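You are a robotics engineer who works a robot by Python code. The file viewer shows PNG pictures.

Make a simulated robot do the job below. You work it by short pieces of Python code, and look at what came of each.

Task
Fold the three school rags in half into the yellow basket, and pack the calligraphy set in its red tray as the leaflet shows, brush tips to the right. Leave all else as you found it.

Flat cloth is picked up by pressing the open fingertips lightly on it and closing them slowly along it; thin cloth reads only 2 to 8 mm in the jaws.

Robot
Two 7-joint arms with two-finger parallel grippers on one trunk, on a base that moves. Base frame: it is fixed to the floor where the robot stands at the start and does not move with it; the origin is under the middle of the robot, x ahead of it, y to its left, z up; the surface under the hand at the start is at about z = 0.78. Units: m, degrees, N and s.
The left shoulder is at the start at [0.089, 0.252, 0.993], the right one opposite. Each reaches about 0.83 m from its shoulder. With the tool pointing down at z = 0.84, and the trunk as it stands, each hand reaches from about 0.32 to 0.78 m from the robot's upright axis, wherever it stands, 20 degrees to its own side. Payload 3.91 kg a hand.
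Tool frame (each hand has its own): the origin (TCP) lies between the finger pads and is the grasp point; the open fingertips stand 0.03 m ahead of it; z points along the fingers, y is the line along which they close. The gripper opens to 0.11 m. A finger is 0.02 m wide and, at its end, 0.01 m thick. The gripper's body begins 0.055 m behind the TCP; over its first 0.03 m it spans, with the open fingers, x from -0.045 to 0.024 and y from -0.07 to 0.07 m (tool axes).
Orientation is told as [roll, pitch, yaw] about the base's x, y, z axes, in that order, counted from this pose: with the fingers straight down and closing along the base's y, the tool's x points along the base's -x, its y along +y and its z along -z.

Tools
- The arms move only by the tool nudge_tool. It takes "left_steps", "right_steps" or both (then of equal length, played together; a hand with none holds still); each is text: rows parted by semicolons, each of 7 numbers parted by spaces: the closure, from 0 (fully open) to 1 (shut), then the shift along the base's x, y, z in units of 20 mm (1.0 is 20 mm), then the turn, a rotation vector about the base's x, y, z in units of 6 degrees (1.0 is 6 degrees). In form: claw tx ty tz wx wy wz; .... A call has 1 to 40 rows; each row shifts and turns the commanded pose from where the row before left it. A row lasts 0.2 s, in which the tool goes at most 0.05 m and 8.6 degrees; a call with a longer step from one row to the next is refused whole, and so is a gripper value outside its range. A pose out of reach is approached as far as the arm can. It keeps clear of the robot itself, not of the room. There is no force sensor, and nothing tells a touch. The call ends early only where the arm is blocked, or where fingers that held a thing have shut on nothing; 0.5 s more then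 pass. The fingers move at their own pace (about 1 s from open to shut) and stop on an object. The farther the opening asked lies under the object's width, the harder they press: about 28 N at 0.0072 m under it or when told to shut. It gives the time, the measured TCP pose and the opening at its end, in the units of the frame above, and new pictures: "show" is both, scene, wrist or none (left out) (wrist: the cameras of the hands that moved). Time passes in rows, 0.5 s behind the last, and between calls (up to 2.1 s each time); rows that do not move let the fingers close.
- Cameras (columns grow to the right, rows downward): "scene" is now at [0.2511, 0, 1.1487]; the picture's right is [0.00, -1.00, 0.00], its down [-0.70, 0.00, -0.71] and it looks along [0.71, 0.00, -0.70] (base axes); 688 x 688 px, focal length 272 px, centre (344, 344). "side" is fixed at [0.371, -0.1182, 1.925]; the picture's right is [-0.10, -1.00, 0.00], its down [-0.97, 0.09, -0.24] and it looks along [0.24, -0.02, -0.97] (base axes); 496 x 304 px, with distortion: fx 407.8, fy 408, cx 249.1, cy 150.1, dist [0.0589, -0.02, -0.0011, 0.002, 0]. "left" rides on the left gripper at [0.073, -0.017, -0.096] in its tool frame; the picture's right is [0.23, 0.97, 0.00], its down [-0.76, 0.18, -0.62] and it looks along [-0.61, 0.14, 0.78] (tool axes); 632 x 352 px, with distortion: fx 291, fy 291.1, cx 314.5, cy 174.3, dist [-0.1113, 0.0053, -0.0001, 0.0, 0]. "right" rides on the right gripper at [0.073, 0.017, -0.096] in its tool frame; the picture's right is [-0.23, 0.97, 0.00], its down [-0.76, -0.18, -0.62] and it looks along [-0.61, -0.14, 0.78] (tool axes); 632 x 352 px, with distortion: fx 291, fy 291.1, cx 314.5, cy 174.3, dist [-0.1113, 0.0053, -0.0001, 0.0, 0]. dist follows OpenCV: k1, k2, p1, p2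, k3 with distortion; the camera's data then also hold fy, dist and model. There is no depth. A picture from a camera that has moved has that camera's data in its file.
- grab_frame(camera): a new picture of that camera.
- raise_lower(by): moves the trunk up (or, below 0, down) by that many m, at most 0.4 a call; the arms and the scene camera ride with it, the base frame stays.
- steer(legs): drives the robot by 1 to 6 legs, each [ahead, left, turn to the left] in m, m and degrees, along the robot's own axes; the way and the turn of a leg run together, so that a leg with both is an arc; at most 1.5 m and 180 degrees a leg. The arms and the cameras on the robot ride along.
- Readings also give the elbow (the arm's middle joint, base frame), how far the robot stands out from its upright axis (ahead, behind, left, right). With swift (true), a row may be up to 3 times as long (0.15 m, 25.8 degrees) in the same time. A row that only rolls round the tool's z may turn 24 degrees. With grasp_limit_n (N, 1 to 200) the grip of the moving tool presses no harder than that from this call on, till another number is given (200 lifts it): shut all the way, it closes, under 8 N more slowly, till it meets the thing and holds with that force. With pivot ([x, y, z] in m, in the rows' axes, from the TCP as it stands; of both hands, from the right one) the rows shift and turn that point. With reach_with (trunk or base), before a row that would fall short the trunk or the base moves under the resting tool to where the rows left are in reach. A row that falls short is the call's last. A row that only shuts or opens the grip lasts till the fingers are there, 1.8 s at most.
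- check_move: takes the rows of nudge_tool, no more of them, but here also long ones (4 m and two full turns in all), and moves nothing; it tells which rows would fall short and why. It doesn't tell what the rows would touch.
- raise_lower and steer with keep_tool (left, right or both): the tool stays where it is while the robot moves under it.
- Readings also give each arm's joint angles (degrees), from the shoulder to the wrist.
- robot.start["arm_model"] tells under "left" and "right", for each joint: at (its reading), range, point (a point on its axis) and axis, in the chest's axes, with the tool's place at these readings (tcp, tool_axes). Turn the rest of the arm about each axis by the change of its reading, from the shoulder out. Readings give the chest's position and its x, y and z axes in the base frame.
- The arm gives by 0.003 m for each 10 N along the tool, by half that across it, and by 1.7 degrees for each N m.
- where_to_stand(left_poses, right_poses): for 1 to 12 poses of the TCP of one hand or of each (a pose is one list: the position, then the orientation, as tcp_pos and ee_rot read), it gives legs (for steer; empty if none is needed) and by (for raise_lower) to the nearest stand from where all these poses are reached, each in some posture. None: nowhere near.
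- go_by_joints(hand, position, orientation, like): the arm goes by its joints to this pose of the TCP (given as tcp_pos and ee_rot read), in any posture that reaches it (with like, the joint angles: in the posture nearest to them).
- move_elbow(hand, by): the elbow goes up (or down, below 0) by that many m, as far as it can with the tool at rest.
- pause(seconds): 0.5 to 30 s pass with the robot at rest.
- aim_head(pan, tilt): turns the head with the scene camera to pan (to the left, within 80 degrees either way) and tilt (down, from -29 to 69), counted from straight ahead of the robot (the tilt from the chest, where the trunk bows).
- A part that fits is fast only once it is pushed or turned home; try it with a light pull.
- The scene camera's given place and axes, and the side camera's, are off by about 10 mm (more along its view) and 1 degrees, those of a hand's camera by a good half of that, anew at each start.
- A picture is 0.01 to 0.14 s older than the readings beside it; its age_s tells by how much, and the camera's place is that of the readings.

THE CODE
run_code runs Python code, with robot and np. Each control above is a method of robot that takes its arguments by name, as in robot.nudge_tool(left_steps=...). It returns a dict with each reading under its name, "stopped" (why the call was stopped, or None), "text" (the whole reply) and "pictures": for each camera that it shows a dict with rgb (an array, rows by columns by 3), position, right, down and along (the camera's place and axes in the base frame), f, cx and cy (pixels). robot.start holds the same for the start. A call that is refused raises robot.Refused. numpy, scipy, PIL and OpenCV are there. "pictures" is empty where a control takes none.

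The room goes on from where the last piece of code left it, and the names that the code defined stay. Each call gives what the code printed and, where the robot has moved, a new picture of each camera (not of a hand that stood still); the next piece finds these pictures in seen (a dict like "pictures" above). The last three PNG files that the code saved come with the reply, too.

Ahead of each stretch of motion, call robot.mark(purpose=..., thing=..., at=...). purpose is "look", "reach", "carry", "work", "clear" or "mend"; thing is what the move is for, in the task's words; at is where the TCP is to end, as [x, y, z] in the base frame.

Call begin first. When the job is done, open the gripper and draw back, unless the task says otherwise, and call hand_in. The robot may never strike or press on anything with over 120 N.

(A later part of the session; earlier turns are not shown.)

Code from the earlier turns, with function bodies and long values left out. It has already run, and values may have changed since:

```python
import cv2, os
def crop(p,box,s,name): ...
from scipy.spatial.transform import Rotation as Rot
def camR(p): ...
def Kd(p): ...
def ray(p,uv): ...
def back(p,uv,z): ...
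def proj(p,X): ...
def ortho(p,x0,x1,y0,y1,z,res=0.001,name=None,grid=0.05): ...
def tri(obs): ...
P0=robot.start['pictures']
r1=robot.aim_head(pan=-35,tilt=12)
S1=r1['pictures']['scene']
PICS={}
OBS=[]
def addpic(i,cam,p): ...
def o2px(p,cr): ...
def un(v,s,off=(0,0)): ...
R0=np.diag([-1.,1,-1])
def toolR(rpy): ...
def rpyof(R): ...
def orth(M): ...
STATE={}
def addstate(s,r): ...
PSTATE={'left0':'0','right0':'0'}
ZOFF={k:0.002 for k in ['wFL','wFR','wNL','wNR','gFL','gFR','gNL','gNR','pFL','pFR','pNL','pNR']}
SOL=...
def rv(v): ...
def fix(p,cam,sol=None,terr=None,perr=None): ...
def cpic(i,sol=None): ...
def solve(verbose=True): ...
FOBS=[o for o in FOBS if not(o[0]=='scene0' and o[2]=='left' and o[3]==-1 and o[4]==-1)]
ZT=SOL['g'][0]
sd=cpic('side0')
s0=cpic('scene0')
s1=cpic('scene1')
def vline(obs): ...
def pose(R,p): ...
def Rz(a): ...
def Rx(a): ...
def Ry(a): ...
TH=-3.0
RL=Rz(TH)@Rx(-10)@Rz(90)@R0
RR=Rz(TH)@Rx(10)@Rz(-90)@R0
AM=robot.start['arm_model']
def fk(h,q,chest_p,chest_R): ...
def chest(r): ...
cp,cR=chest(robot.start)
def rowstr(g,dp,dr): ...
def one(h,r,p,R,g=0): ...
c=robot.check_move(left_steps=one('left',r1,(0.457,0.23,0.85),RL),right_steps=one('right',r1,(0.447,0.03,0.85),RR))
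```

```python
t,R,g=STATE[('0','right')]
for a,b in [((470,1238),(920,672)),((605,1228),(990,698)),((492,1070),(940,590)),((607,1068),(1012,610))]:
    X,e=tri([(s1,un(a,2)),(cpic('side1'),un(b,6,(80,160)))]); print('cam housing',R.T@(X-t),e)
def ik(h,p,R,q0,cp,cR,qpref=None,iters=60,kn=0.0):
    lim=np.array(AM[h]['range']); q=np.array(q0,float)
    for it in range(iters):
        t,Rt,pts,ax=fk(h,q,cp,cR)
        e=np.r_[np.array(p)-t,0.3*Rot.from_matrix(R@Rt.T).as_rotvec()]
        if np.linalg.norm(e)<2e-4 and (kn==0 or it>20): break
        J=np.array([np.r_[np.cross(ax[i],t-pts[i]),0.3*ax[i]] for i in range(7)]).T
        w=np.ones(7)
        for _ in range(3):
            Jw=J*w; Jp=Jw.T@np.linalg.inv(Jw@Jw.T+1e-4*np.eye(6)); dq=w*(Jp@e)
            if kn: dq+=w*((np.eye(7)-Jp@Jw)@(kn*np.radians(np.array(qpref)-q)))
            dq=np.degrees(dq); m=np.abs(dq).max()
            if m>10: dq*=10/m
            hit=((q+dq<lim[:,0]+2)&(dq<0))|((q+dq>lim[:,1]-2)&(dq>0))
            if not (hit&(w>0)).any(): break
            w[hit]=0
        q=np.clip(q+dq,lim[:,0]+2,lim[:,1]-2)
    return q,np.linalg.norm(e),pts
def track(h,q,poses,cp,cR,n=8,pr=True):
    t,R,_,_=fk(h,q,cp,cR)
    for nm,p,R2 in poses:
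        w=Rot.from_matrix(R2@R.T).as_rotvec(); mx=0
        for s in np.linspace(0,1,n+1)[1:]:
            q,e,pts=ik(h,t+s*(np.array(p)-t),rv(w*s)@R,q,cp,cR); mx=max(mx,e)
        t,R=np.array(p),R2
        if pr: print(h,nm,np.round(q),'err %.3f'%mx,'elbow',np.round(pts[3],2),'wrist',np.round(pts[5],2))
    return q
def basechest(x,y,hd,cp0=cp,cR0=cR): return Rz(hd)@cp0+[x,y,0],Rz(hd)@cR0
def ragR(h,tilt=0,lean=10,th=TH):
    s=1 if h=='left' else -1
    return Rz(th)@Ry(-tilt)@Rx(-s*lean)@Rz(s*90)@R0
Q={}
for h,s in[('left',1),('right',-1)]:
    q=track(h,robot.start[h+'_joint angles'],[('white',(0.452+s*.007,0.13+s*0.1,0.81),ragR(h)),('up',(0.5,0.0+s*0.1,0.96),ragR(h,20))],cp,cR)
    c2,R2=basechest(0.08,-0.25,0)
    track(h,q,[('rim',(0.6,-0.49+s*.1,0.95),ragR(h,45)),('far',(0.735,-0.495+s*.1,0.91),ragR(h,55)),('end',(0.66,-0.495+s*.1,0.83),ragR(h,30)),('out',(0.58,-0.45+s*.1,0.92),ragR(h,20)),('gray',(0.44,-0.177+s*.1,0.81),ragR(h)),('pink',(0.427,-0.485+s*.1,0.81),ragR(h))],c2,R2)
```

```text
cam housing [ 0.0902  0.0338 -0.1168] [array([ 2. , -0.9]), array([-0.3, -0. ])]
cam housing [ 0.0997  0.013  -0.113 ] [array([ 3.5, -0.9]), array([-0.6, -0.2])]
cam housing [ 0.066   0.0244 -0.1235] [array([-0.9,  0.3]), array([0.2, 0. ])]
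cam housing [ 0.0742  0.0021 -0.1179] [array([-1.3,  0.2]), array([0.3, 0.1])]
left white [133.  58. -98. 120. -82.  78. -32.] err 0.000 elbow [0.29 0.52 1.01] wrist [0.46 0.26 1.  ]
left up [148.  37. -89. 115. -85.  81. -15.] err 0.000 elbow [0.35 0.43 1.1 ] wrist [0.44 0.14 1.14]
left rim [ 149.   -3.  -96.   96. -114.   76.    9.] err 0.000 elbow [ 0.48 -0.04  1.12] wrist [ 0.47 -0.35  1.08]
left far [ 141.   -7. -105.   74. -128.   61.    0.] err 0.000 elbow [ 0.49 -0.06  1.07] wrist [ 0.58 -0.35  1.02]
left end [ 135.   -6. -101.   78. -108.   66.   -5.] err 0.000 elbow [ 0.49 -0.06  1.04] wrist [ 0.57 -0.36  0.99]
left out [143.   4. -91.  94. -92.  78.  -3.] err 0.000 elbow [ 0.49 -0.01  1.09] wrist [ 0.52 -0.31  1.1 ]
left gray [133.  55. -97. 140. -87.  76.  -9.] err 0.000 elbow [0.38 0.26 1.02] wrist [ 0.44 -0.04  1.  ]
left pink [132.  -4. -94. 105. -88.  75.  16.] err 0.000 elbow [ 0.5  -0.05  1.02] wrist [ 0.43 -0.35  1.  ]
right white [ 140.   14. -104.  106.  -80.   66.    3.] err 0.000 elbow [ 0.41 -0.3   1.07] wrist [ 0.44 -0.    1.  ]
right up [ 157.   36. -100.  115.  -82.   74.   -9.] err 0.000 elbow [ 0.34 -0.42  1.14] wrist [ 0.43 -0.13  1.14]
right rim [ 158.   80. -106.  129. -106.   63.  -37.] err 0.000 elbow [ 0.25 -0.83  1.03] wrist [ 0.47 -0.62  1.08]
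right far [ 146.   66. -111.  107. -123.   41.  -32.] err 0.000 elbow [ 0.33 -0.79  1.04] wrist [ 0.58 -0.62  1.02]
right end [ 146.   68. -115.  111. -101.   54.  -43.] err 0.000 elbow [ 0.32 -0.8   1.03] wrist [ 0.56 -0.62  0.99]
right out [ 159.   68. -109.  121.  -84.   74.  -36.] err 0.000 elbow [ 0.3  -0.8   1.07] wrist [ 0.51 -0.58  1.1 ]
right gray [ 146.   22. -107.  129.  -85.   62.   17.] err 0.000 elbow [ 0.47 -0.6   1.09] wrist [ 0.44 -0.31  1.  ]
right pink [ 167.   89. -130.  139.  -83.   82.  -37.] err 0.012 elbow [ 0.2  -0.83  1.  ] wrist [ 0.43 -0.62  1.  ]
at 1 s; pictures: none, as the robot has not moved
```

```python
LEAN={'left':13,'right':7}
def rR(h,tilt=0,th=TH): return ragR(h,tilt,LEAN[h],th)
for B in [(0.03,-0.14,-15),(0.04,-0.15,-10),(0.05,-0.12,-12)]:
  print(B)
  for h,s in[('left',1),('right',-1)]:
    c2,R2=basechest(*B)
    track(h,robot.start[h+'_joint angles'],[('white',(0.452+s*.007,0.13+s*0.1,0.81),rR(h)),('up',(0.47,0.1+s*0.1,0.94),rR(h,10)),('mid',(0.52,-0.3+s*0.1,0.96),rR(h,30)),('rim',(0.6,-0.49+s*.1,0.95),rR(h,45)),('far',(0.735,-0.495+s*.1,0.91),rR(h,55)),('end',(0.66,-0.495+s*.1,0.83),rR(h,30)),('out',(0.58,-0.45+s*.1,0.92),rR(h,20)),('gray',(0.44,-0.177+s*.1,0.81),rR(h)),('pink',(0.427,-0.485+s*.1,0.81),rR(h))],c2,R2)
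```

```text
(0.03, -0.14, -15)
left white [134. 109. -96. 127. -80.  87. -60.] err 0.000 elbow [0.19 0.41 0.98] wrist [0.46 0.27 1.  ]
left up [144. 103. -78. 129. -70.  99. -50.] err 0.000 elbow [0.22 0.41 0.98] wrist [0.44 0.24 1.12]
left mid [ 145.   31.  -85.  122. -101.   87.   10.] err 0.000 elbow [0.49 0.15 1.09] wrist [ 0.43 -0.15  1.12]
left rim [ 142.   -0.  -94.   83. -120.   79.    5.] err 0.000 elbow [ 0.48 -0.03  1.08] wrist [ 0.47 -0.34  1.08]
left far [ 135.   -4. -101.   59. -130.   60.   -6.] err 0.000 elbow [ 0.48 -0.05  1.04] wrist [ 0.59 -0.34  1.02]
left end [ 129.   -3.  -95.   63. -113.   68.  -10.] err 0.000 elbow [ 0.49 -0.05  1.01] wrist [ 0.57 -0.35  0.99]
left out [ 137.    6.  -86.   82. -100.   82.   -3.] err 0.000 elbow [0.5  0.   1.06] wrist [ 0.52 -0.3   1.09]
left gray [124.  56. -87. 138. -91.  79.   5.] err 0.000 elbow [0.45 0.27 0.99] wrist [ 0.44 -0.03  1.  ]
left pink [125.  -1. -88.  92. -95.  79.  15.] err 0.000 elbow [ 0.49 -0.04  0.99] wrist [ 0.43 -0.34  1.  ]
right white [134. -21. -97.  78. -81.  72.  -1.] err 0.048 elbow [ 0.38 -0.34  0.99] wrist [ 0.45 -0.04  1.  ]
right up [156. -21. -94.  73. -68.  75.  -7.] err 0.055 elbow [ 0.36 -0.34  1.11] wrist [ 0.44 -0.04  1.13]
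right mid [ 159.   40. -106.  115.  -88.   65.  -28.] err 0.000 elbow [ 0.23 -0.65  1.13] wrist [ 0.42 -0.42  1.12]
right rim [ 151.   56. -108.   97.  -93.   48.  -59.] err 0.000 elbow [ 0.17 -0.71  1.07] wrist [ 0.47 -0.61  1.08]
right far [ 137.   37. -105.   67.  -91.   31.  -70.] err 0.000 elbow [ 0.27 -0.65  1.04] wrist [ 0.58 -0.61  1.02]
right end [ 137.   40. -108.   72.  -81.   51.  -73.] err 0.000 elbow [ 0.26 -0.66  1.03] wrist [ 0.56 -0.61  0.99]
right out [ 150.   45. -108.   88.  -76.   69.  -62.] err 0.000 elbow [ 0.22 -0.68  1.09] wrist [ 0.51 -0.57  1.1 ]
right gray [ 146.   20. -110.  113.  -76.   64.  -15.] err 0.000 elbow [ 0.32 -0.57  1.09] wrist [ 0.44 -0.3   1.  ]
right pink [ 149.   62. -118.  108.  -76.   76.  -61.] err 0.000 elbow [ 0.14 -0.72  1.05] wrist [ 0.43 -0.61  1.  ]
(0.04, -0.15, -10)
left white [133. 102. -95. 126. -79.  85. -60.] err 0.000 elbow [0.19 0.42 0.98] wrist [0.46 0.27 1.  ]
left up [144.  97. -80. 127. -71.  97. -50.] err 0.000 elbow [0.22 0.41 0.99] wrist [0.44 0.24 1.12]
left mid [ 146.   26.  -86.  120. -100.   84.    9.] err 0.000 elbow [0.48 0.15 1.1 ] wrist [ 0.43 -0.15  1.12]
left rim [ 143.   -5.  -94.   81. -118.   76.    4.] err 0.000 elbow [ 0.47 -0.03  1.09] wrist [ 0.47 -0.34  1.08]
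left far [ 135.  -10. -102.   55. -128.   58.   -7.] err 0.000 elbow [ 0.47 -0.06  1.04] wrist [ 0.59 -0.34  1.02]
left end [ 129.   -9.  -96.   59. -111.   66.  -12.] err 0.000 elbow [ 0.48 -0.05  1.01] wrist [ 0.57 -0.35  0.99]
left out [138.   1. -87.  80. -98.  81.  -5.] err 0.000 elbow [0.49 0.   1.06] wrist [ 0.52 -0.3   1.09]
left gray [125.  50. -89. 136. -91.  78.   3.] err 0.000 elbow [0.45 0.27 0.99] wrist [ 0.44 -0.03  1.  ]
left pink [126.  -6. -89.  90. -93.  78.  13.] err 0.000 elbow [ 0.48 -0.04  0.99] wrist [ 0.43 -0.34  1.  ]
right white [124. -18. -87.  78. -94.  84.   6.] err 0.053 elbow [ 0.41 -0.34  1.02] wrist [ 0.46 -0.03  1.  ]
right up [144. -20. -82.  75. -84.  89.  -1.] err 0.048 elbow [ 0.39 -0.32  1.09] wrist [ 0.44 -0.02  1.13]
right mid [141.  48. -82. 122. -97.  82. -24.] err 0.000 elbow [ 0.27 -0.68  1.06] wrist [ 0.42 -0.42  1.12]
right rim [ 133.   66.  -82.  105. -102.   61.  -57.] err 0.000 elbow [ 0.19 -0.73  1.01] wrist [ 0.47 -0.61  1.08]
right far [ 125.   49.  -84.   79. -109.   42.  -64.] err 0.000 elbow [ 0.28 -0.68  0.99] wrist [ 0.58 -0.61  1.02]
right end [125.  52. -88.  83. -97.  61. -67.] err 0.000 elbow [ 0.27 -0.69  0.99] wrist [ 0.56 -0.61  0.99]
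right out [136.  56. -85.  97. -88.  81. -56.] err 0.000 elbow [ 0.24 -0.7   1.03] wrist [ 0.51 -0.57  1.1 ]
right gray [129.  29. -92. 120. -87.  81.  -6.] err 0.000 elbow [ 0.36 -0.6   1.01] wrist [ 0.44 -0.3   1.  ]
right pink [129.  74. -92. 115. -83.  86. -56.] err 0.000 elbow [ 0.15 -0.74  1.  ] wrist [ 0.43 -0.61  1.  ]
(0.05, -0.12, -12)
left white [134. 105. -96. 132. -80.  85. -54.] err 0.000 elbow [0.2  0.44 0.98] wrist [0.46 0.27 1.  ]
left up [145.  98. -79. 133. -69.  97. -44.] err 0.000 elbow [0.24 0.44 0.99] wrist [0.44 0.24 1.12]
left mid [ 147.   23.  -87.  119. -100.   86.   13.] err 0.000 elbow [0.5  0.15 1.11] wrist [ 0.43 -0.15  1.12]
left rim [ 144.   -8.  -95.   78. -117.   77.    5.] err 0.000 elbow [ 0.48 -0.03  1.09] wrist [ 0.47 -0.34  1.08]
left far [ 136.  -13. -103.   52. -127.   59.   -6.] err 0.000 elbow [ 0.48 -0.06  1.04] wrist [ 0.59 -0.34  1.02]
left end [ 130.  -11.  -96.   56. -110.   67.  -11.] err 0.000 elbow [ 0.48 -0.05  1.01] wrist [ 0.57 -0.35  0.99]
left out [138.  -2. -87.  77. -98.  81.  -3.] err 0.000 elbow [0.5  0.   1.06] wrist [ 0.52 -0.3   1.09]
left gray [125.  47. -89. 137. -92.  78.  10.] err 0.000 elbow [0.48 0.27 0.99] wrist [ 0.44 -0.03  1.  ]
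left pink [126.  -9. -89.  86. -94.  78.  14.] err 0.000 elbow [ 0.49 -0.04  0.99] wrist [ 0.43 -0.34  1.  ]
right white [125. -15. -88.  85. -92.  83.   7.] err 0.045 elbow [ 0.41 -0.34  1.04] wrist [ 0.45 -0.03  1.  ]
right up [140. -17. -79.  82. -88.  92.   1.] err 0.000 elbow [ 0.4  -0.32  1.07] wrist [ 0.44 -0.02  1.13]
right mid [135.  50. -75. 122. -97.  85. -29.] err 0.000 elbow [ 0.26 -0.67  1.03] wrist [ 0.42 -0.42  1.12]
right rim [ 126.   66.  -74.  102. -101.   62.  -63.] err 0.000 elbow [ 0.18 -0.7   1.  ] wrist [ 0.47 -0.61  1.08]
right far [ 120.   48.  -75.   75. -107.   44.  -72.] err 0.000 elbow [ 0.28 -0.66  0.97] wrist [ 0.58 -0.61  1.02]
right end [120.  51. -80.  79. -98.  64. -73.] err 0.000 elbow [ 0.26 -0.67  0.97] wrist [ 0.56 -0.61  0.99]
right out [130.  55. -78.  94. -90.  85. -61.] err 0.000 elbow [ 0.24 -0.68  1.01] wrist [ 0.51 -0.57  1.1 ]
right gray [123.  32. -86. 122. -90.  87.  -9.] err 0.000 elbow [ 0.35 -0.59  0.98] wrist [ 0.44 -0.3   1.  ]
right pink [122.  74. -84. 112. -84.  89. -61.] err 0.000 elbow [ 0.14 -0.72  0.99] wrist [ 0.43 -0.61  1.  ]
at 1 s; pictures: none, as the robot has not moved
```

```python
from scipy.interpolate import PchipInterpolator
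from scipy.spatial.transform import Slerp
LAST=r1
CMD={h:[np.array(r1[h+'_tcp_pos']),toolR(r1[h+'_ee_rot']),0.0] for h in['left','right']}
def clo(w): return float(np.clip(1-w/0.11,0,1))
def plan(wp,v=0.04,w=7.5,n=None,ease=2.0):
    # wp: hand -> list of (pos,R,closure[,speed factor]); equal counts
    hs=list(wp); K=len(wp[hs[0]]); seq={}
    for h in hs:
        L=[tuple(CMD[h])]
        for a in wp[h]:
            L.append((np.array(a[0],float) if a[0] is not None else L[-1][0],a[1] if a[1] is not None else L[-1][1],a[2] if a[2] is not None else L[-1][2]))
        seq[h]=L
    cost=[]
    for k in range(K):
        c=max(max(np.linalg.norm(seq[h][k+1][0]-seq[h][k][0])/v,np.degrees(Rot.from_matrix(seq[h][k+1][1]@seq[h][k][1].T).magnitude())/w) for h in hs)
        f=wp[hs[0]][k][3] if len(wp[hs[0]][k])>3 else 1
        cost.append(max(c/f,0.3))
    s=np.r_[0,np.cumsum(cost)]; T=s[-1]
    N=n or int(np.ceil(T+ease-0.5))
    u=(np.arange(N)+0.5); sp=np.minimum(1,np.minimum(u,N-u)/max(ease,1e-3)); ss=np.r_[0,np.cumsum(sp)]; ss=np.clip(ss/ss[-1]*T,0,T)
    out={}
    for h in hs:
        P=PchipInterpolator(s,np.array([a[0] for a in seq[h]]))(ss)
        Rs=Slerp(s,Rot.from_matrix(np.array([a[1] for a in seq[h]])))(ss).as_matrix()
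        G=np.interp(ss,s,[a[2] for a in seq[h]])
        out[h]=list(zip(P,Rs,G))[1:]
    return out
def rowsof(tr):
    kw={}
    for h,L in tr.items():
        p,R=CMD[h][0],CMD[h][1]; rows=[]
        for p2,R2,g in L:
            rows.append(rowstr(g,p2-p,Rot.from_matrix(R2@R.T).as_rotvec())); p,R=p2,R2
        kw[h+'_steps']='; '.join(rows)
    return kw
def check(tr): return robot.check_move(**rowsof(tr))['text']
def report(r,hs=('left','right')):
    print('t',r['t'],'stopped',r['stopped'],'base',r['robot x, y, heading'],'chest',r['chest position'])
    for h in hs:
        dR=np.degrees(Rot.from_matrix(toolR(r[h+'_ee_rot'])@CMD[h][1].T).as_rotvec())
        print(h,r[h+'_tcp_pos'],'d(mm)',np.round((np.array(r[h+'_tcp_pos'])-CMD[h][0])*1000,1),'dR',np.round(dR,1),'w',r[h+'_grip_width'],'q',r[h+'_joint angles'],'elbow',r[h+'_elbow'])
def play(tr,**kw):
    global LAST
    r=robot.nudge_tool(**rowsof(tr),**kw); LAST=r
    for h,L in tr.items(): CMD[h]=[np.array(L[-1][0]),L[-1][1],L[-1][2]]
    report(r,tuple(tr))
    if r['stopped']: print(r['text'])
    return r
def sync(r,hs=('left','right')):
    for h in hs: CMD[h][0]=np.array(r[h+'_tcp_pos']); CMD[h][1]=toolR(r[h+'_ee_rot'])
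def simul(tr,r=None):
    r=r or LAST; c,cr=chest(r)
    for h,L in tr.items():
        q=np.array(r[h+'_joint angles']); E=[];QQ=[];el=[]
        for p,R,g in L:
            q,e,pts=ik(h,p,R,q,c,cr); E.append(e); QQ.append(q); el.append(pts[3])
        print(h,len(L),'rows; max err %.3f'%max(E),'qmin',np.round(np.min(QQ,0)),'qmax',np.round(np.max(QQ,0)),'elbow end',np.round(el[-1],2),'elbow ymin %.2f'%np.min(el,0)[1])
ortho(cpic('scene0'),0.29,0.61,-0.33,0.29,ZT+0.002,0.0005,'a.png',0.02)
ortho(cpic('side1'),0.29,0.61,-0.33,0.29,ZT+0.002,0.0005,'b.png',0.02)
ortho(cpic('scene1'),0.27,0.61,-0.68,-0.28,ZT+0.002,0.0004,'c.png',0.02)
```

```text
at 1 s; pictures: a.png, b.png, c.png
```

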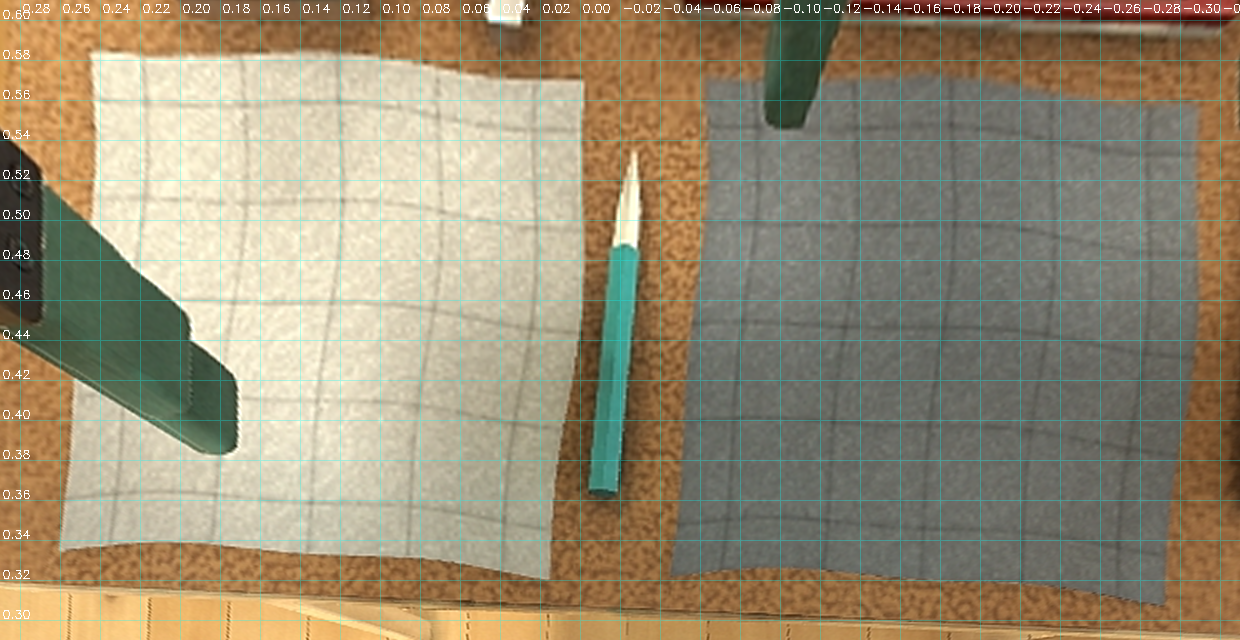

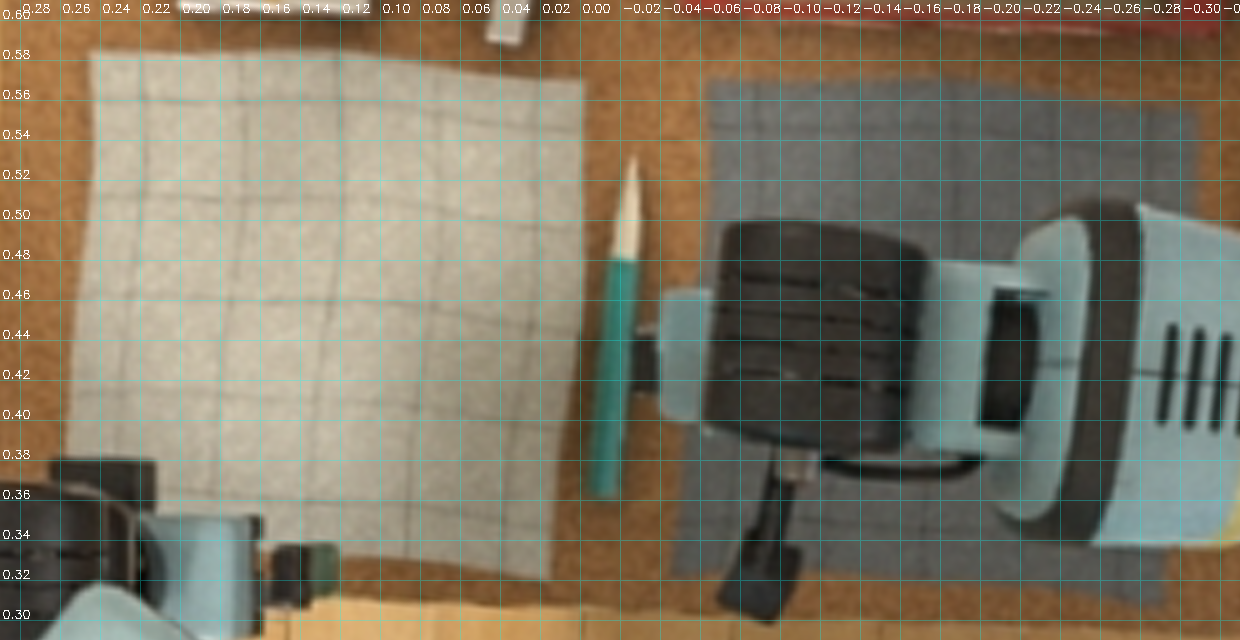

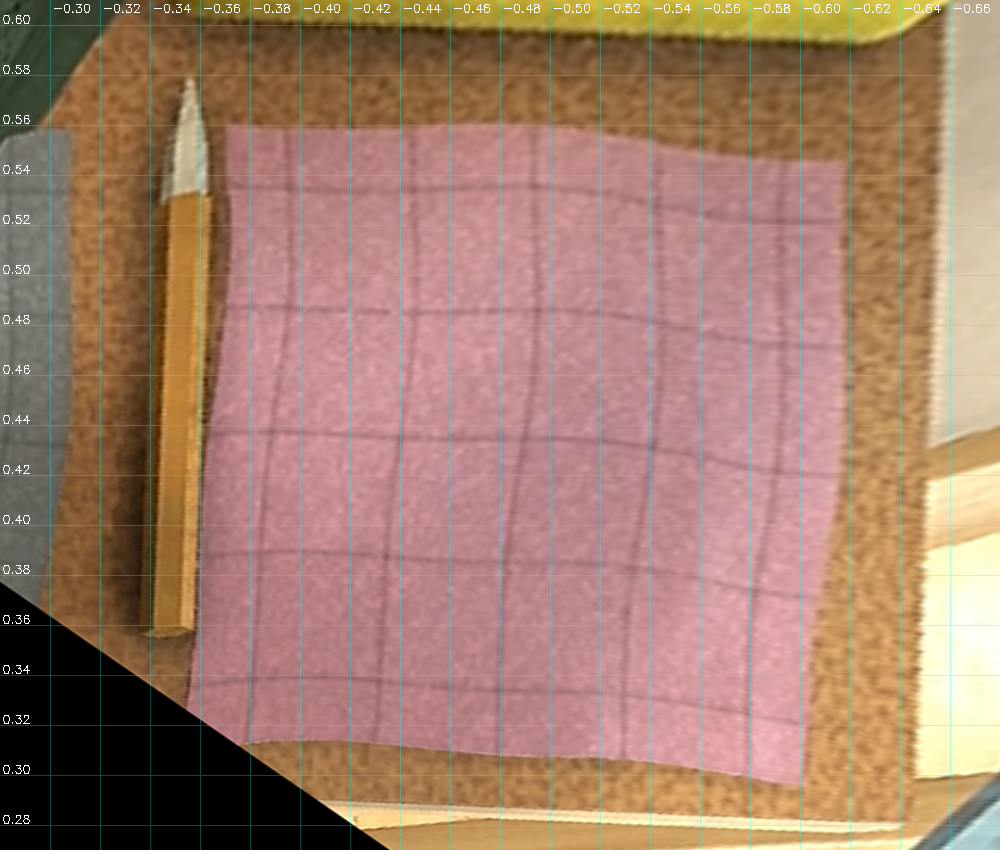

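```python
TH=-4.2
LEAN={'left':7,'right':7}
def rR(h,tilt=0,th=TH): return ragR(h,tilt,LEAN[h],th)
def tip2tcp(p,R): return np.array(p)-0.03*R[:,2]
PIN={'white':{'left':(0.4605,0.225),'right':(0.4455,0.0265)},'gray':{'left':(0.449,-0.081),'right':(0.4325,-0.281)},'pink':{'left':(0.4375,-0.389),'right':(0.421,-0.589)}}
wp={}
for h in['left','right']:
    x,y=PIN['white'][h]; R=rR(h)
    wp[h]=[(tip2tcp((x,y,0.825),R),R,clo(0.056))]
tr=plan(wp); simul(tr); print(check(tr))
# clearance between the two hand cameras on the way
def campts(h,p,R):
    s=-1 if h=='left' else 1
    L=[[.09,s*.036,-.118],[.10,s*.008,-.113],[.066,s*.026,-.124],[.074,0,-.118],[.073,s*.017,-.096],[.024,.08,-.07],[.024,-.08,-.07],[-.045,.08,-.07],[-.045,-.08,-.07]]
    return p+np.array(L)@R.T
print([round(np.min(np.linalg.norm(campts('left',*a[:2])[:,None]-campts('right',*b[:2])[None],axis=2)),3) for a,b in zip(tr['left'],tr['right'])])
```

```text
left 15 rows; max err 0.000 qmin [139.  41. -96. 119. -78.  84. -85.] qmax [151.  56. -76. 129. -56. 100. -32.] elbow end [0.3  0.51 1.04] elbow ymin 0.45
right 15 rows; max err 0.000 qmin [ 146.   13. -103.  105.  -73.   71.  -95.] qmax [150.  33. -84. 113. -63.  99.   2.] elbow end [ 0.4 -0.3  1.1] elbow ymin -0.41
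every row is in reach
[np.float64(0.104), np.float64(0.104), np.float64(0.106), np.float64(0.108), np.float64(0.104), np.float64(0.102), np.float64(0.089), np.float64(0.076), np.float64(0.064), np.float64(0.055), np.float64(0.05), np.float64(0.043), np.float64(0.037), np.float64(0.036), np.float64(0.035)]
at 1 s; pictures: scene, side
```

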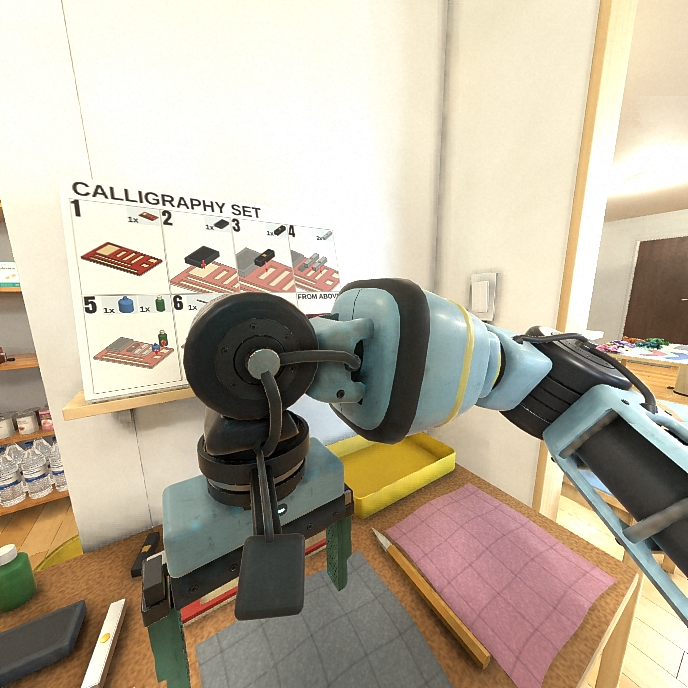

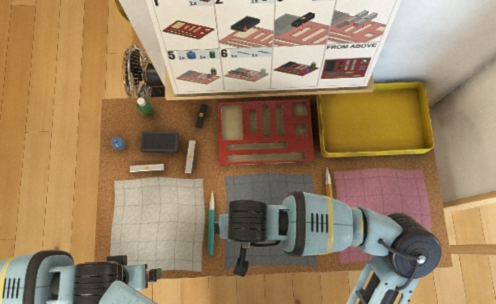

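```python
robot.mark(purpose="reach",thing="white school rag",at=[0.4455,0.0265,0.81])
r=play(tr)
robot.mark(purpose="look",thing="white school rag",at=list(map(float,CMD['right'][0])))
r=robot.aim_head(pan=0,tilt=48); LAST=r
NS=[1]
def snap(r=None,cams=('scene','left','right','side')):
    r=r or LAST; NS[0]+=1; s=str(NS[0]); addstate(s,r)
    for c in cams:
        g=robot.grab_frame(camera=c); addpic(c+s,c,g['pictures'][c]); PSTATE[c+s]=s
    print('snap',s); return s
s=snap()
```

```text
t 4.9 stopped None base [0.0038, 0.0009, -0.3] chest [0.0732, 0.0001, 1.0043]
left [0.4609, 0.2286, 0.8545] d(mm) [ 0.1 -0.  -0.3] dR [ 0.2 -0.1  0.1] w 0.057 q [138.8, 55.9, -95.9, 119.1, -78.1, 84.7, -31.3] elbow [0.296, 0.511, 1.0359]
right [0.4451, 0.0231, 0.8553] d(mm) [-0.1  0.2  0.5] dR [0.  0.  0.1] w 0.0573 q [146.1, 13.4, -102.6, 104.9, -73.0, 71.0, 1.7] elbow [0.4021, -0.3012, 1.0989]
snap 2
at 6 s; pictures: scene, right, left, side
```

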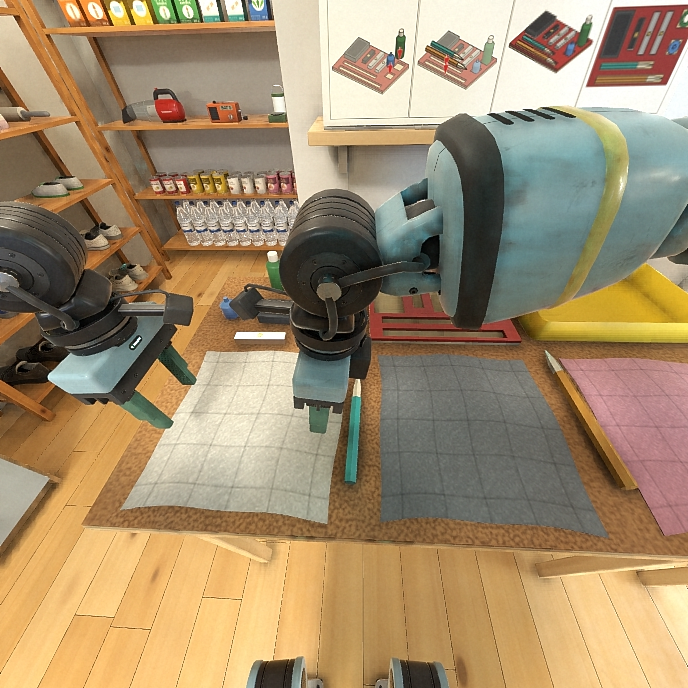

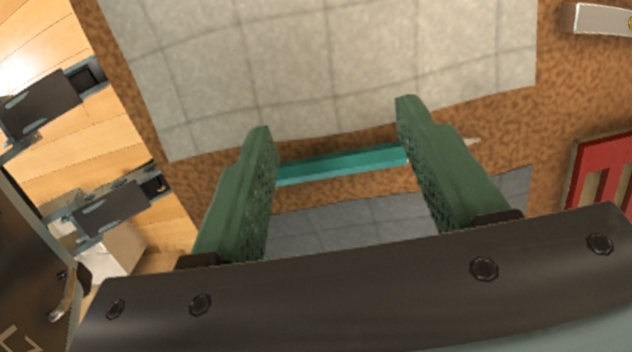

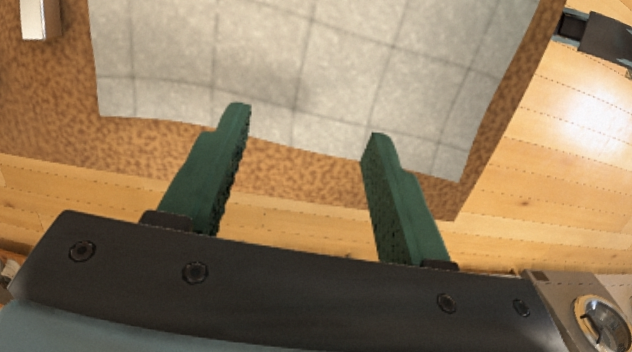

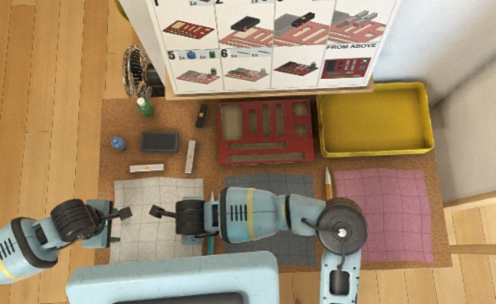

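```python
crop(PICS['scene2'][1],(500,0,688,110),7,'a.png')
crop(PICS['left2'][1],(0,0,632,250),2.4,'b.png')
crop(PICS['right2'][1],(0,0,632,250),2.4,'c.png')
```

```text
at 6 s; pictures: a.png, b.png, c.png
```

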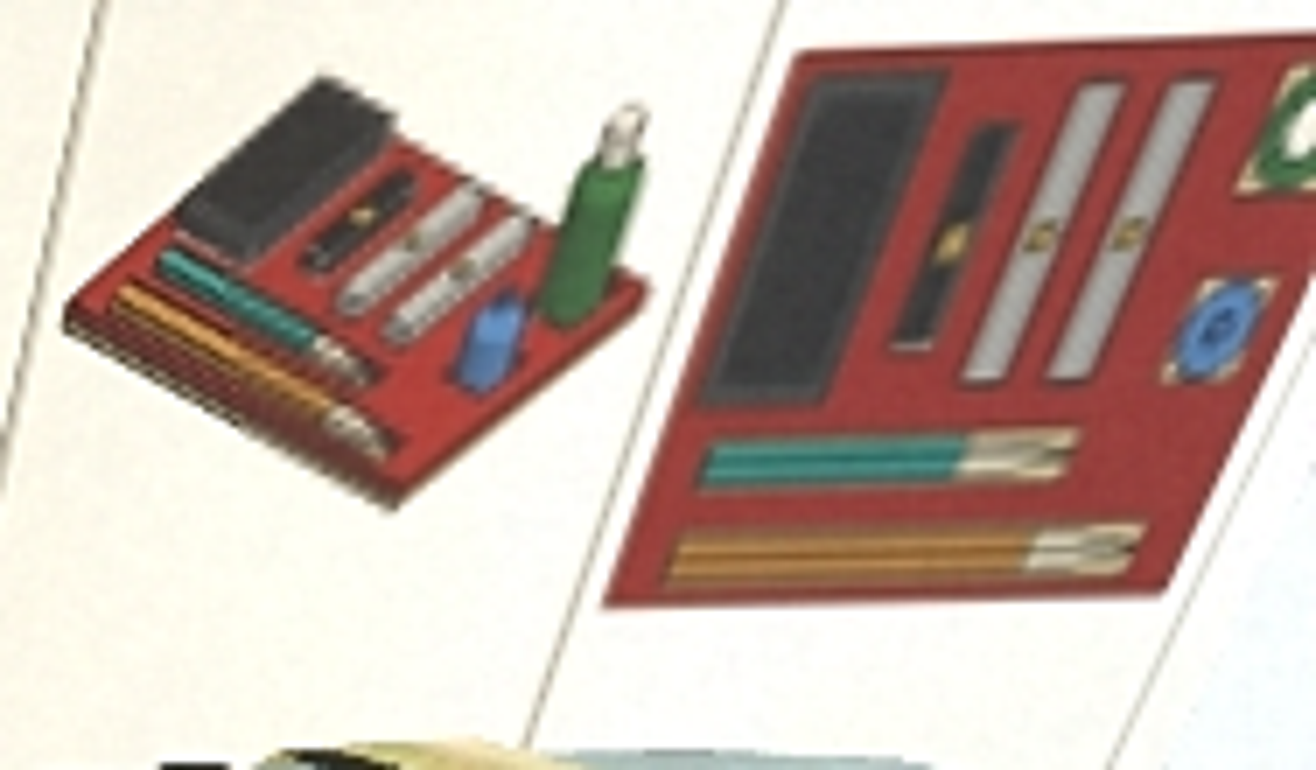

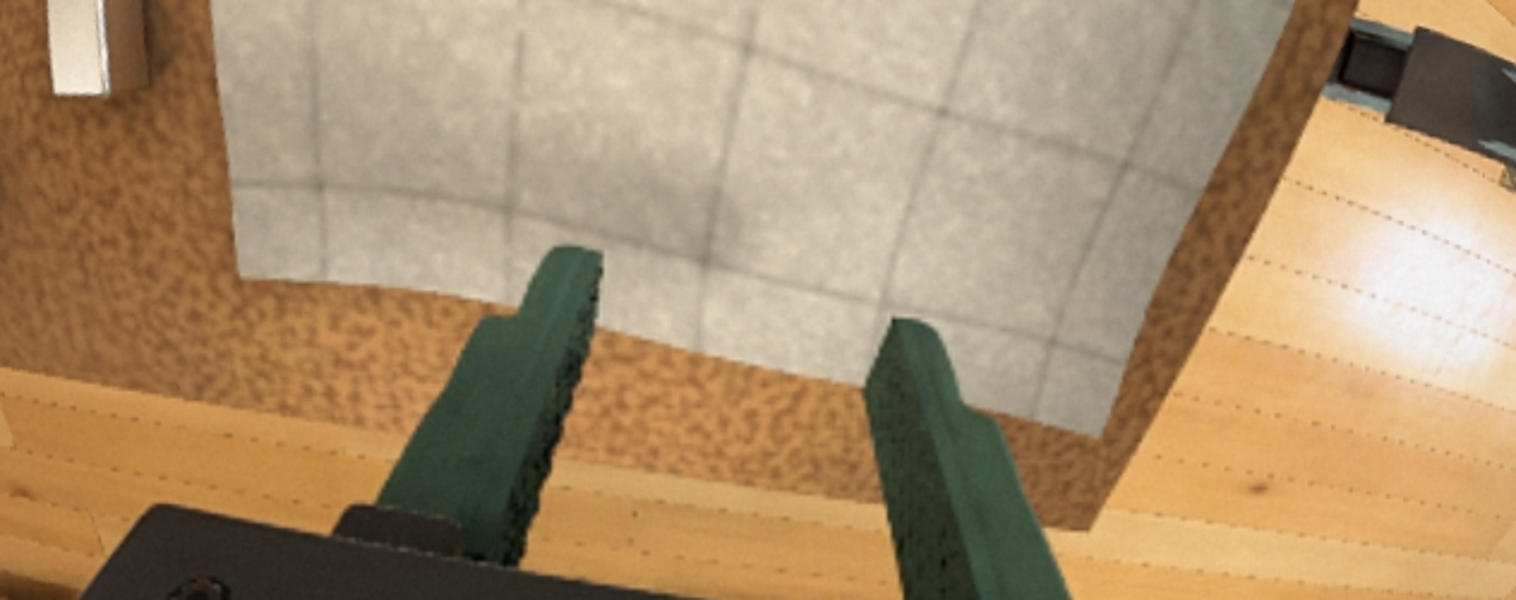

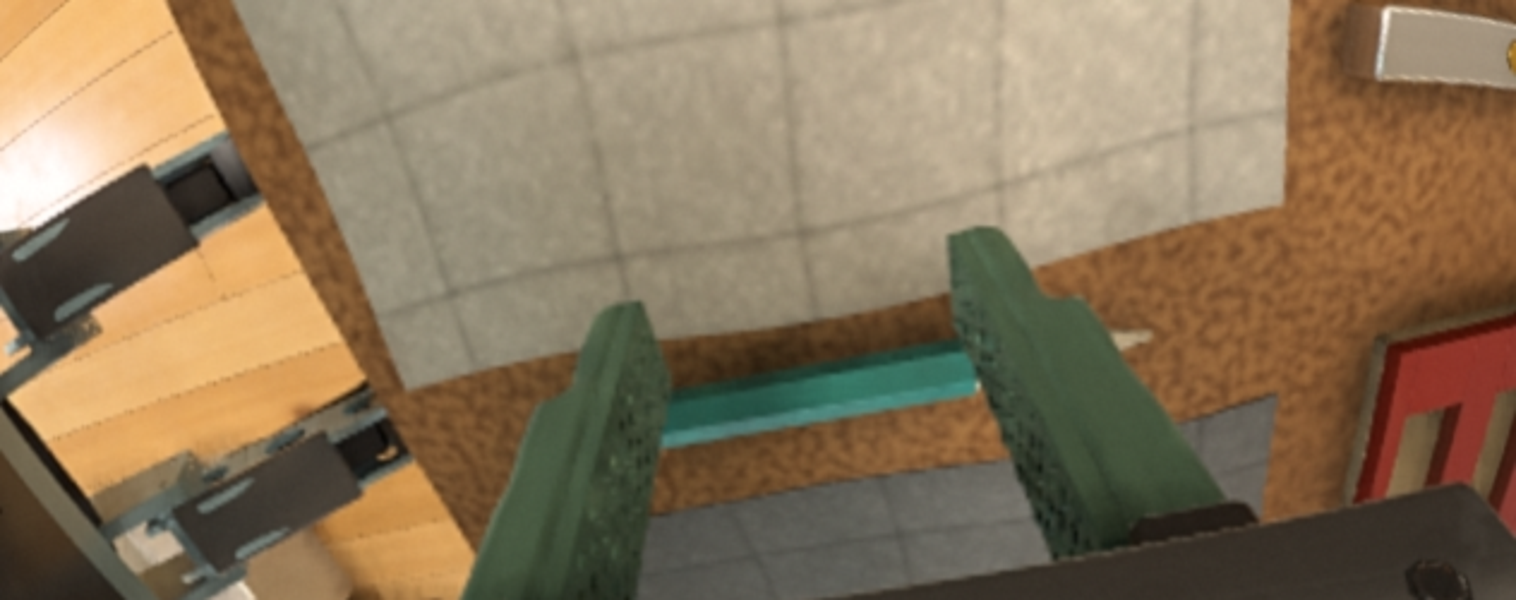

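```python
for k,v in {'wFL':(239,277),'wNL':(1103,437),'tNL':(1089,531),'wG40':(321,186),'wG30':(511,209),'wG20':(708,261),'wG10':(885,304),'wG00':(1054,343),'wG21':(747,47),'wG11':(943,111),'wG01':(1126,164)}.items(): OBS.append(('left2',k,un(v,2.4),0.7)); ZOFF.setdefault(k,0.002)
for k,v in {'wNR':(407,391),'wFR':(1282,205),'gFL':(1277,394),'wG04':(448,296),'wG14':(622,258),'wG24':(802,231),'wG34':(1001,186),'wG44':(1192,128),'wG03':(388,115),'wG13':(577,54),'wG23':(781,12)}.items(): OBS.append(('right2',k,un(v,2.4),0.7)); ZOFF.setdefault(k,0.002)
OBS.append(('right2','ttip',un((1153,335),2.4),0.8))
for sx,sy,v in [(1,-1,(602,252)),(1,1,(892,319)),(-1,1,(864,386))]: FOBS.append(('left2','2','left',sx,sy,un(v,2.4),1.0))
for sx,sy,v in [(1,-1,(639,302)),(-1,-1,(671,379)),(1,1,(948,236)),(-1,1,(951,312))]: FOBS.append(('right2','2','right',sx,sy,un(v,2.4),1.0))
solve(False)
def patch(p,X,half,res):
    n=int(round(half/res)); a=np.arange(-n,n+1)*res
    YY,XX=np.meshgrid(X[1]-a,X[0]-a); uv=proj(p,np.c_[XX.ravel(),YY.ravel(),np.full(XX.size,X[2])]).astype(np.float32)
    H,W=p['rgb'].shape[:2]
    ok=((uv[:,0]>0)&(uv[:,0]<W-1)&(uv[:,1]>0)&(uv[:,1]<H-1)).mean()
    g=cv2.cvtColor(np.ascontiguousarray(p['rgb']),cv2.COLOR_RGB2GRAY).astype(np.float32)
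    im=cv2.remap(g,uv[:,0].reshape(XX.shape),uv[:,1].reshape(XX.shape),cv2.INTER_CUBIC,borderMode=cv2.BORDER_REPLICATE)
    im=np.log(np.maximum(im,5))
    return cv2.GaussianBlur(im,(0,0),0.0009/res)-cv2.GaussianBlur(im,(0,0),0.005/res),ok
def match(pa,Xa,pb,Xb,half=0.016,srch=0.008,res=0.0005):
    a,oka=patch(pa,Xa,half,res); b,okb=patch(pb,Xb,half+srch,res)
    if oka<0.9 or okb<0.8: return None,0
    m=cv2.matchTemplate(b,a,cv2.TM_CCOEFF_NORMED); i,j=np.unravel_index(m.argmax(),m.shape)
    if i in(0,m.shape[0]-1) or j in(0,m.shape[1]-1): return None,0
    di=0.5*(m[i-1,j]-m[i+1,j])/(m[i-1,j]-2*m[i,j]+m[i+1,j]); dj=0.5*(m[i,j-1]-m[i,j+1])/(m[i,j-1]-2*m[i,j]+m[i,j+1])
    c=(m.shape[0]-1)/2
    return np.array([Xb[0]-(i+di-c)*res,Xb[1]-(j+dj-c)*res,Xb[2]]),m[i,j]
def auto(names,targets,thr=0.7,sig=0.5,srch=0.008):
    for t in targets:
        pb=cpic(t); got=[]
        for n in names:
            if any(o[0]==t and o[1]==n for o in OBS): continue
            X=SOL['pts'][n]; best=(None,0)
            for o in [o for o in OBS if o[1]==n][:3]:
                pa=cpic(o[0]); Y,sc=match(pa,back(pa,o[2],X[2]),pb,X,srch=srch)
                if sc>best[1]: best=(Y,sc)
            if best[1]>thr: OBS.append((t,n,proj(pb,best[0]),sig)); got.append('%s %.2f'%(n,best[1]))
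        print(t,got)
wn=[n for n in SOL['pts'] if n in ZOFF]
auto(wn,['scene0','scene2','left0','right0','side0','left2','right2'],thr=0.72)
solve()
for n in['wG20','wG24']: print(n,SOL['pts'][n])
```

```text
scene0 ['wG00 0.93', 'wG01 0.90', 'wG03 0.94', 'wG04 0.94', 'wG24 0.93', 'wG40 0.93', 'wG44 0.92']
scene2 ['gFR 0.86', 'gNL 0.87', 'gNR 0.97', 'pFL 0.87', 'pNL 0.76', 'tNL 0.82', 'wFL 0.93', 'wNL 0.88', 'wNR 0.86', 'wG00 0.96', 'wG01 0.96', 'wG03 0.95', 'wG04 0.95', 'wG11 0.96', 'wG20 0.91', 'wG40 0.94']
left0 ['wG00 0.94', 'wG01 0.93', 'wG03 0.96', 'wG04 0.92', 'wG11 0.94', 'wG20 0.81', 'wG40 0.87', 'wG44 0.85']
right0 ['wG24 0.90', 'wG40 0.86']
side0 ['wNL 0.76', 'wG01 0.72', 'wG03 0.76', 'wG11 0.89', 'wG20 0.90', 'wG24 0.83', 'wG40 0.89', 'wG44 0.85']
left2 []
right2 []
left0 18 rms 0.40 []
left2 14 rms 0.53 [('fl1-1', (np.float64(2.1), np.float64(0.3))), ('fl11', (np.float64(0.5), np.float64(-1.6)))]
right0 13 rms 0.28 []
right2 16 rms 0.75 [('fr11', (np.float64(-1.9), np.float64(-0.5))), ('fr-11', (np.float64(-0.0), np.float64(3.1)))]
scene0 28 rms 0.40 [('pNL', (np.float64(-0.9), np.float64(-1.5)))]
scene1 11 rms 0.62 [('fr1-1', (np.float64(-1.9), np.float64(1.2)))]
scene2 16 rms 0.29 []
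side0 25 rms 0.57 [('wNL', (np.float64(-1.6), np.float64(-2.7)))]
scene [  9.2969 -10.1347   5.4222] [ 0.9804 -0.8995  0.5174]
side [1.6912 2.932  1.628 ] [-0.2525 -0.2686 -0.5072]
left [ 0.3923 -0.4242  4.0399] [-0.0029  0.7534 -0.36  ]
right [-7.6061  0.4377  9.8681] [-0.3244 -0.4095  0.4632]
('0', 'left') [-2.0988  1.0171 -3.1781] [ 0.356   0.0433 -0.0162]
('0', 'right') [-1.3438 -0.41    3.5146] [-0.1116 -0.1362 -0.0183]
('2', 'left') [-3.9965 -0.9691 -1.9746] [-0.0454  0.1355 -0.0128]
('2', 'right') [1.2352 0.2112 4.4328] [ 0.0125 -0.0451 -0.1997]
g [0.7773 0.0091 0.0293] sd [0.0021 0.0001 0.0009]
wG20 [0.4642 0.2274 0.7791]
wG24 [0.4489 0.0261 0.7792]
at 6 s; pictures: none, as the robot has not moved
```

```python
OBS=[o for o in OBS if not(o[0]=='side0' and o[1]=='wNL')]
TIP={'left':(0.468,0.2275,0.7795),'right':(0.4477,0.0265,0.773)}
wp={}
for h in TIP:
    R=rR(h); p=tip2tcp(TIP[h],R)
    wp[h]=[(p+[0,0,0.012],R,None,0.5),(p,R,None,0.2)]
robot.mark(purpose="reach",thing="white school rag",at=list(map(float,wp['right'][-1][0])))
r=play(plan(wp))
```

```text
t 7.8 stopped None base [0.0038, 0.0009, -0.3] chest [0.072, -0.0002, 1.0044]
left [0.4683, 0.2309, 0.8133] d(mm) [ 0.  -0.2  4. ] dR [ 0.3 -0.6  0.1] w 0.0543 q [133.8, 55.9, -97.6, 118.4, -83.6, 80.9, -32.3] elbow [0.299, 0.511, 1.017]
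right [0.4462, 0.0228, 0.8076] d(mm) [-1.2 -0.1  4.8] dR [0.  0.2 0.2] w 0.0546 q [141.6, 12.7, -106.0, 105.2, -78.4, 67.4, 2.8] elbow [0.4111, -0.297, 1.0719]
at 8 s; pictures: scene, right, left, side
```

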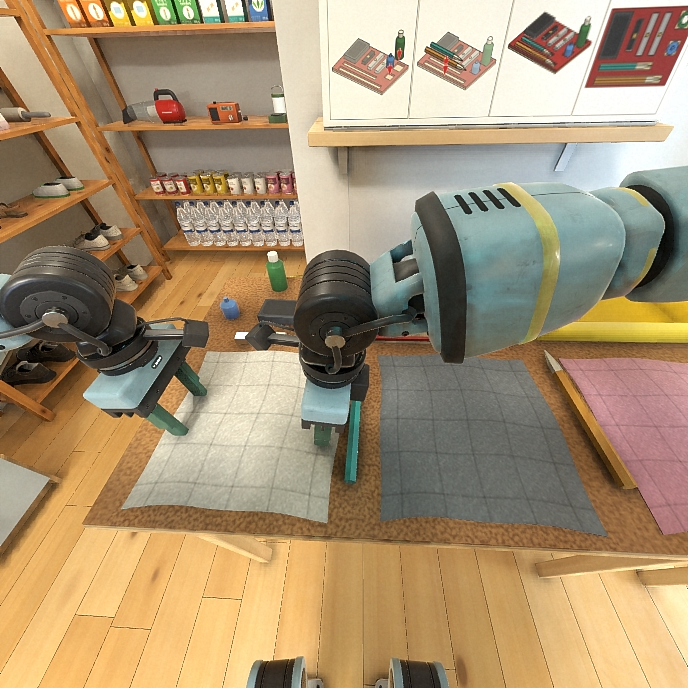

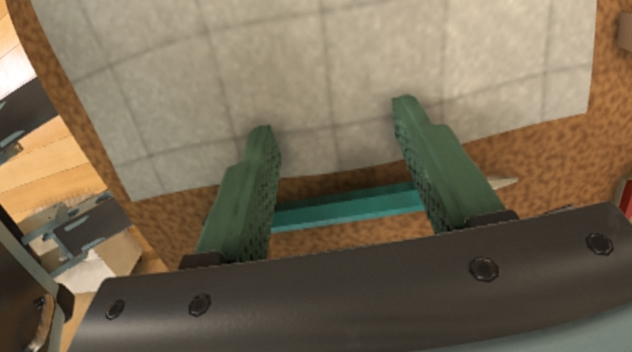

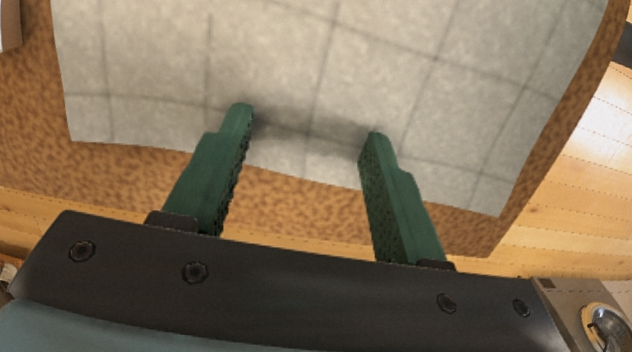

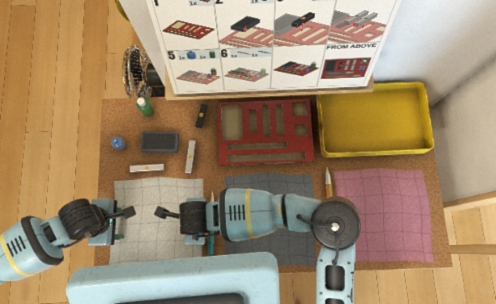

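```python
s=snap(cams=('left','right'))
def pinch(dz,n=9):
    tr={}
    for h in['left','right']:
        p,R,g=CMD[h]
        tr[h]=[(p+[0,0,dz[h]],R,g+(1-g)*(i+1)/n) for i in range(n)]+[(p+[0,0,dz[h]],R,1.0)]
    return play(tr)
robot.mark(purpose="reach",thing="white school rag",at=list(map(float,CMD['right'][0])))
r=pinch({'left':0.0012,'right':0.002})
```

```text
snap 3
t 15.5 stopped None base [0.0038, 0.0009, -0.3] chest [0.0725, -0.0, 1.0043]
left [0.4692, 0.2303, 0.8136] d(mm) [ 0.9 -0.8  3.1] dR [-0.3 -0.3  0.2] w 0.0069 q [133.6, 55.9, -97.3, 118.1, -83.1, 80.7, -32.5] elbow [0.299, 0.511, 1.0162]
right [0.4466, 0.0236, 0.8074] d(mm) [-0.8  0.7  2.6] dR [-0.1 -0.2 -0.2] w 0.0033 q [141.7, 12.5, -106.0, 105.4, -78.8, 67.3, 3.7] elbow [0.4108, -0.2959, 1.0729]
at 16 s; pictures: scene, right, left, side
```

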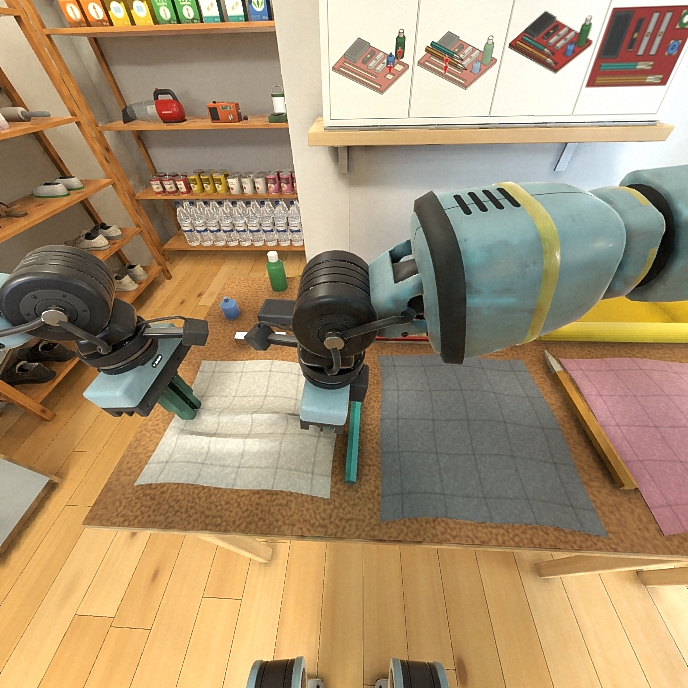

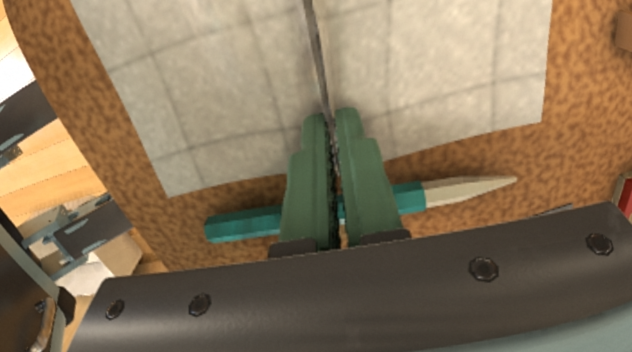

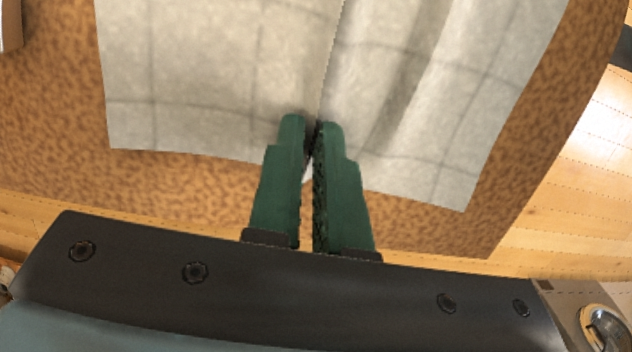

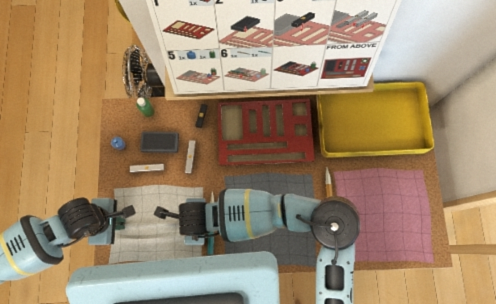

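```python
s=snap(cams=('left','right','scene'))
wp={}
for h in TIP:
    R=rR(h); R2=rR(h,15); t0=np.array(TIP[h])+[0,0,0.004]
    wp[h]=[(tip2tcp(t0+[0,0,0.03],R),R,1,0.45),(tip2tcp(t0+[0.015,0,0.16],R2),R2,1,0.6)]
robot.mark(purpose="work",thing="white school rag (fold in half)",at=list(map(float,wp['right'][-1][0])))
tr=plan(wp); simul(tr)
r=play(tr)
```

```text
snap 4
left 9 rows; max err 0.000 qmin [134.  56. -97. 118. -83.  81. -33.] qmax [149.  57. -87. 120. -77.  89. -31.] elbow end [0.28 0.52 1.07] elbow ymin 0.51
right 9 rows; max err 0.000 qmin [ 142.   13. -106.  105.  -78.   67.    2.] qmax [159.  14. -97. 107. -75.  77.   5.] elbow end [ 0.37 -0.3   1.17] elbow ymin -0.30
t 17.7 stopped None base [0.0038, 0.0009, -0.3] chest [0.0728, 0.0001, 1.005]
left [0.4756, 0.2312, 0.9725] d(mm) [ 0.  -0.5  0.2] dR [0.1 0.1 0.2] w 0.0027 q [149.4, 57.0, -87.5, 119.2, -77.2, 89.3, -30.9] elbow [0.2781, 0.5151, 1.0759]
right [0.455, 0.0236, 0.9665] d(mm) [0.3 0.2 0.7] dR [-0.1  0.  -0. ] w 0.0033 q [153.4, 14.0, -91.1, 105.5, -78.6, 82.8, 5.4] elbow [0.3829, -0.3028, 1.144]
at 18 s; pictures: scene, right, left, side
```

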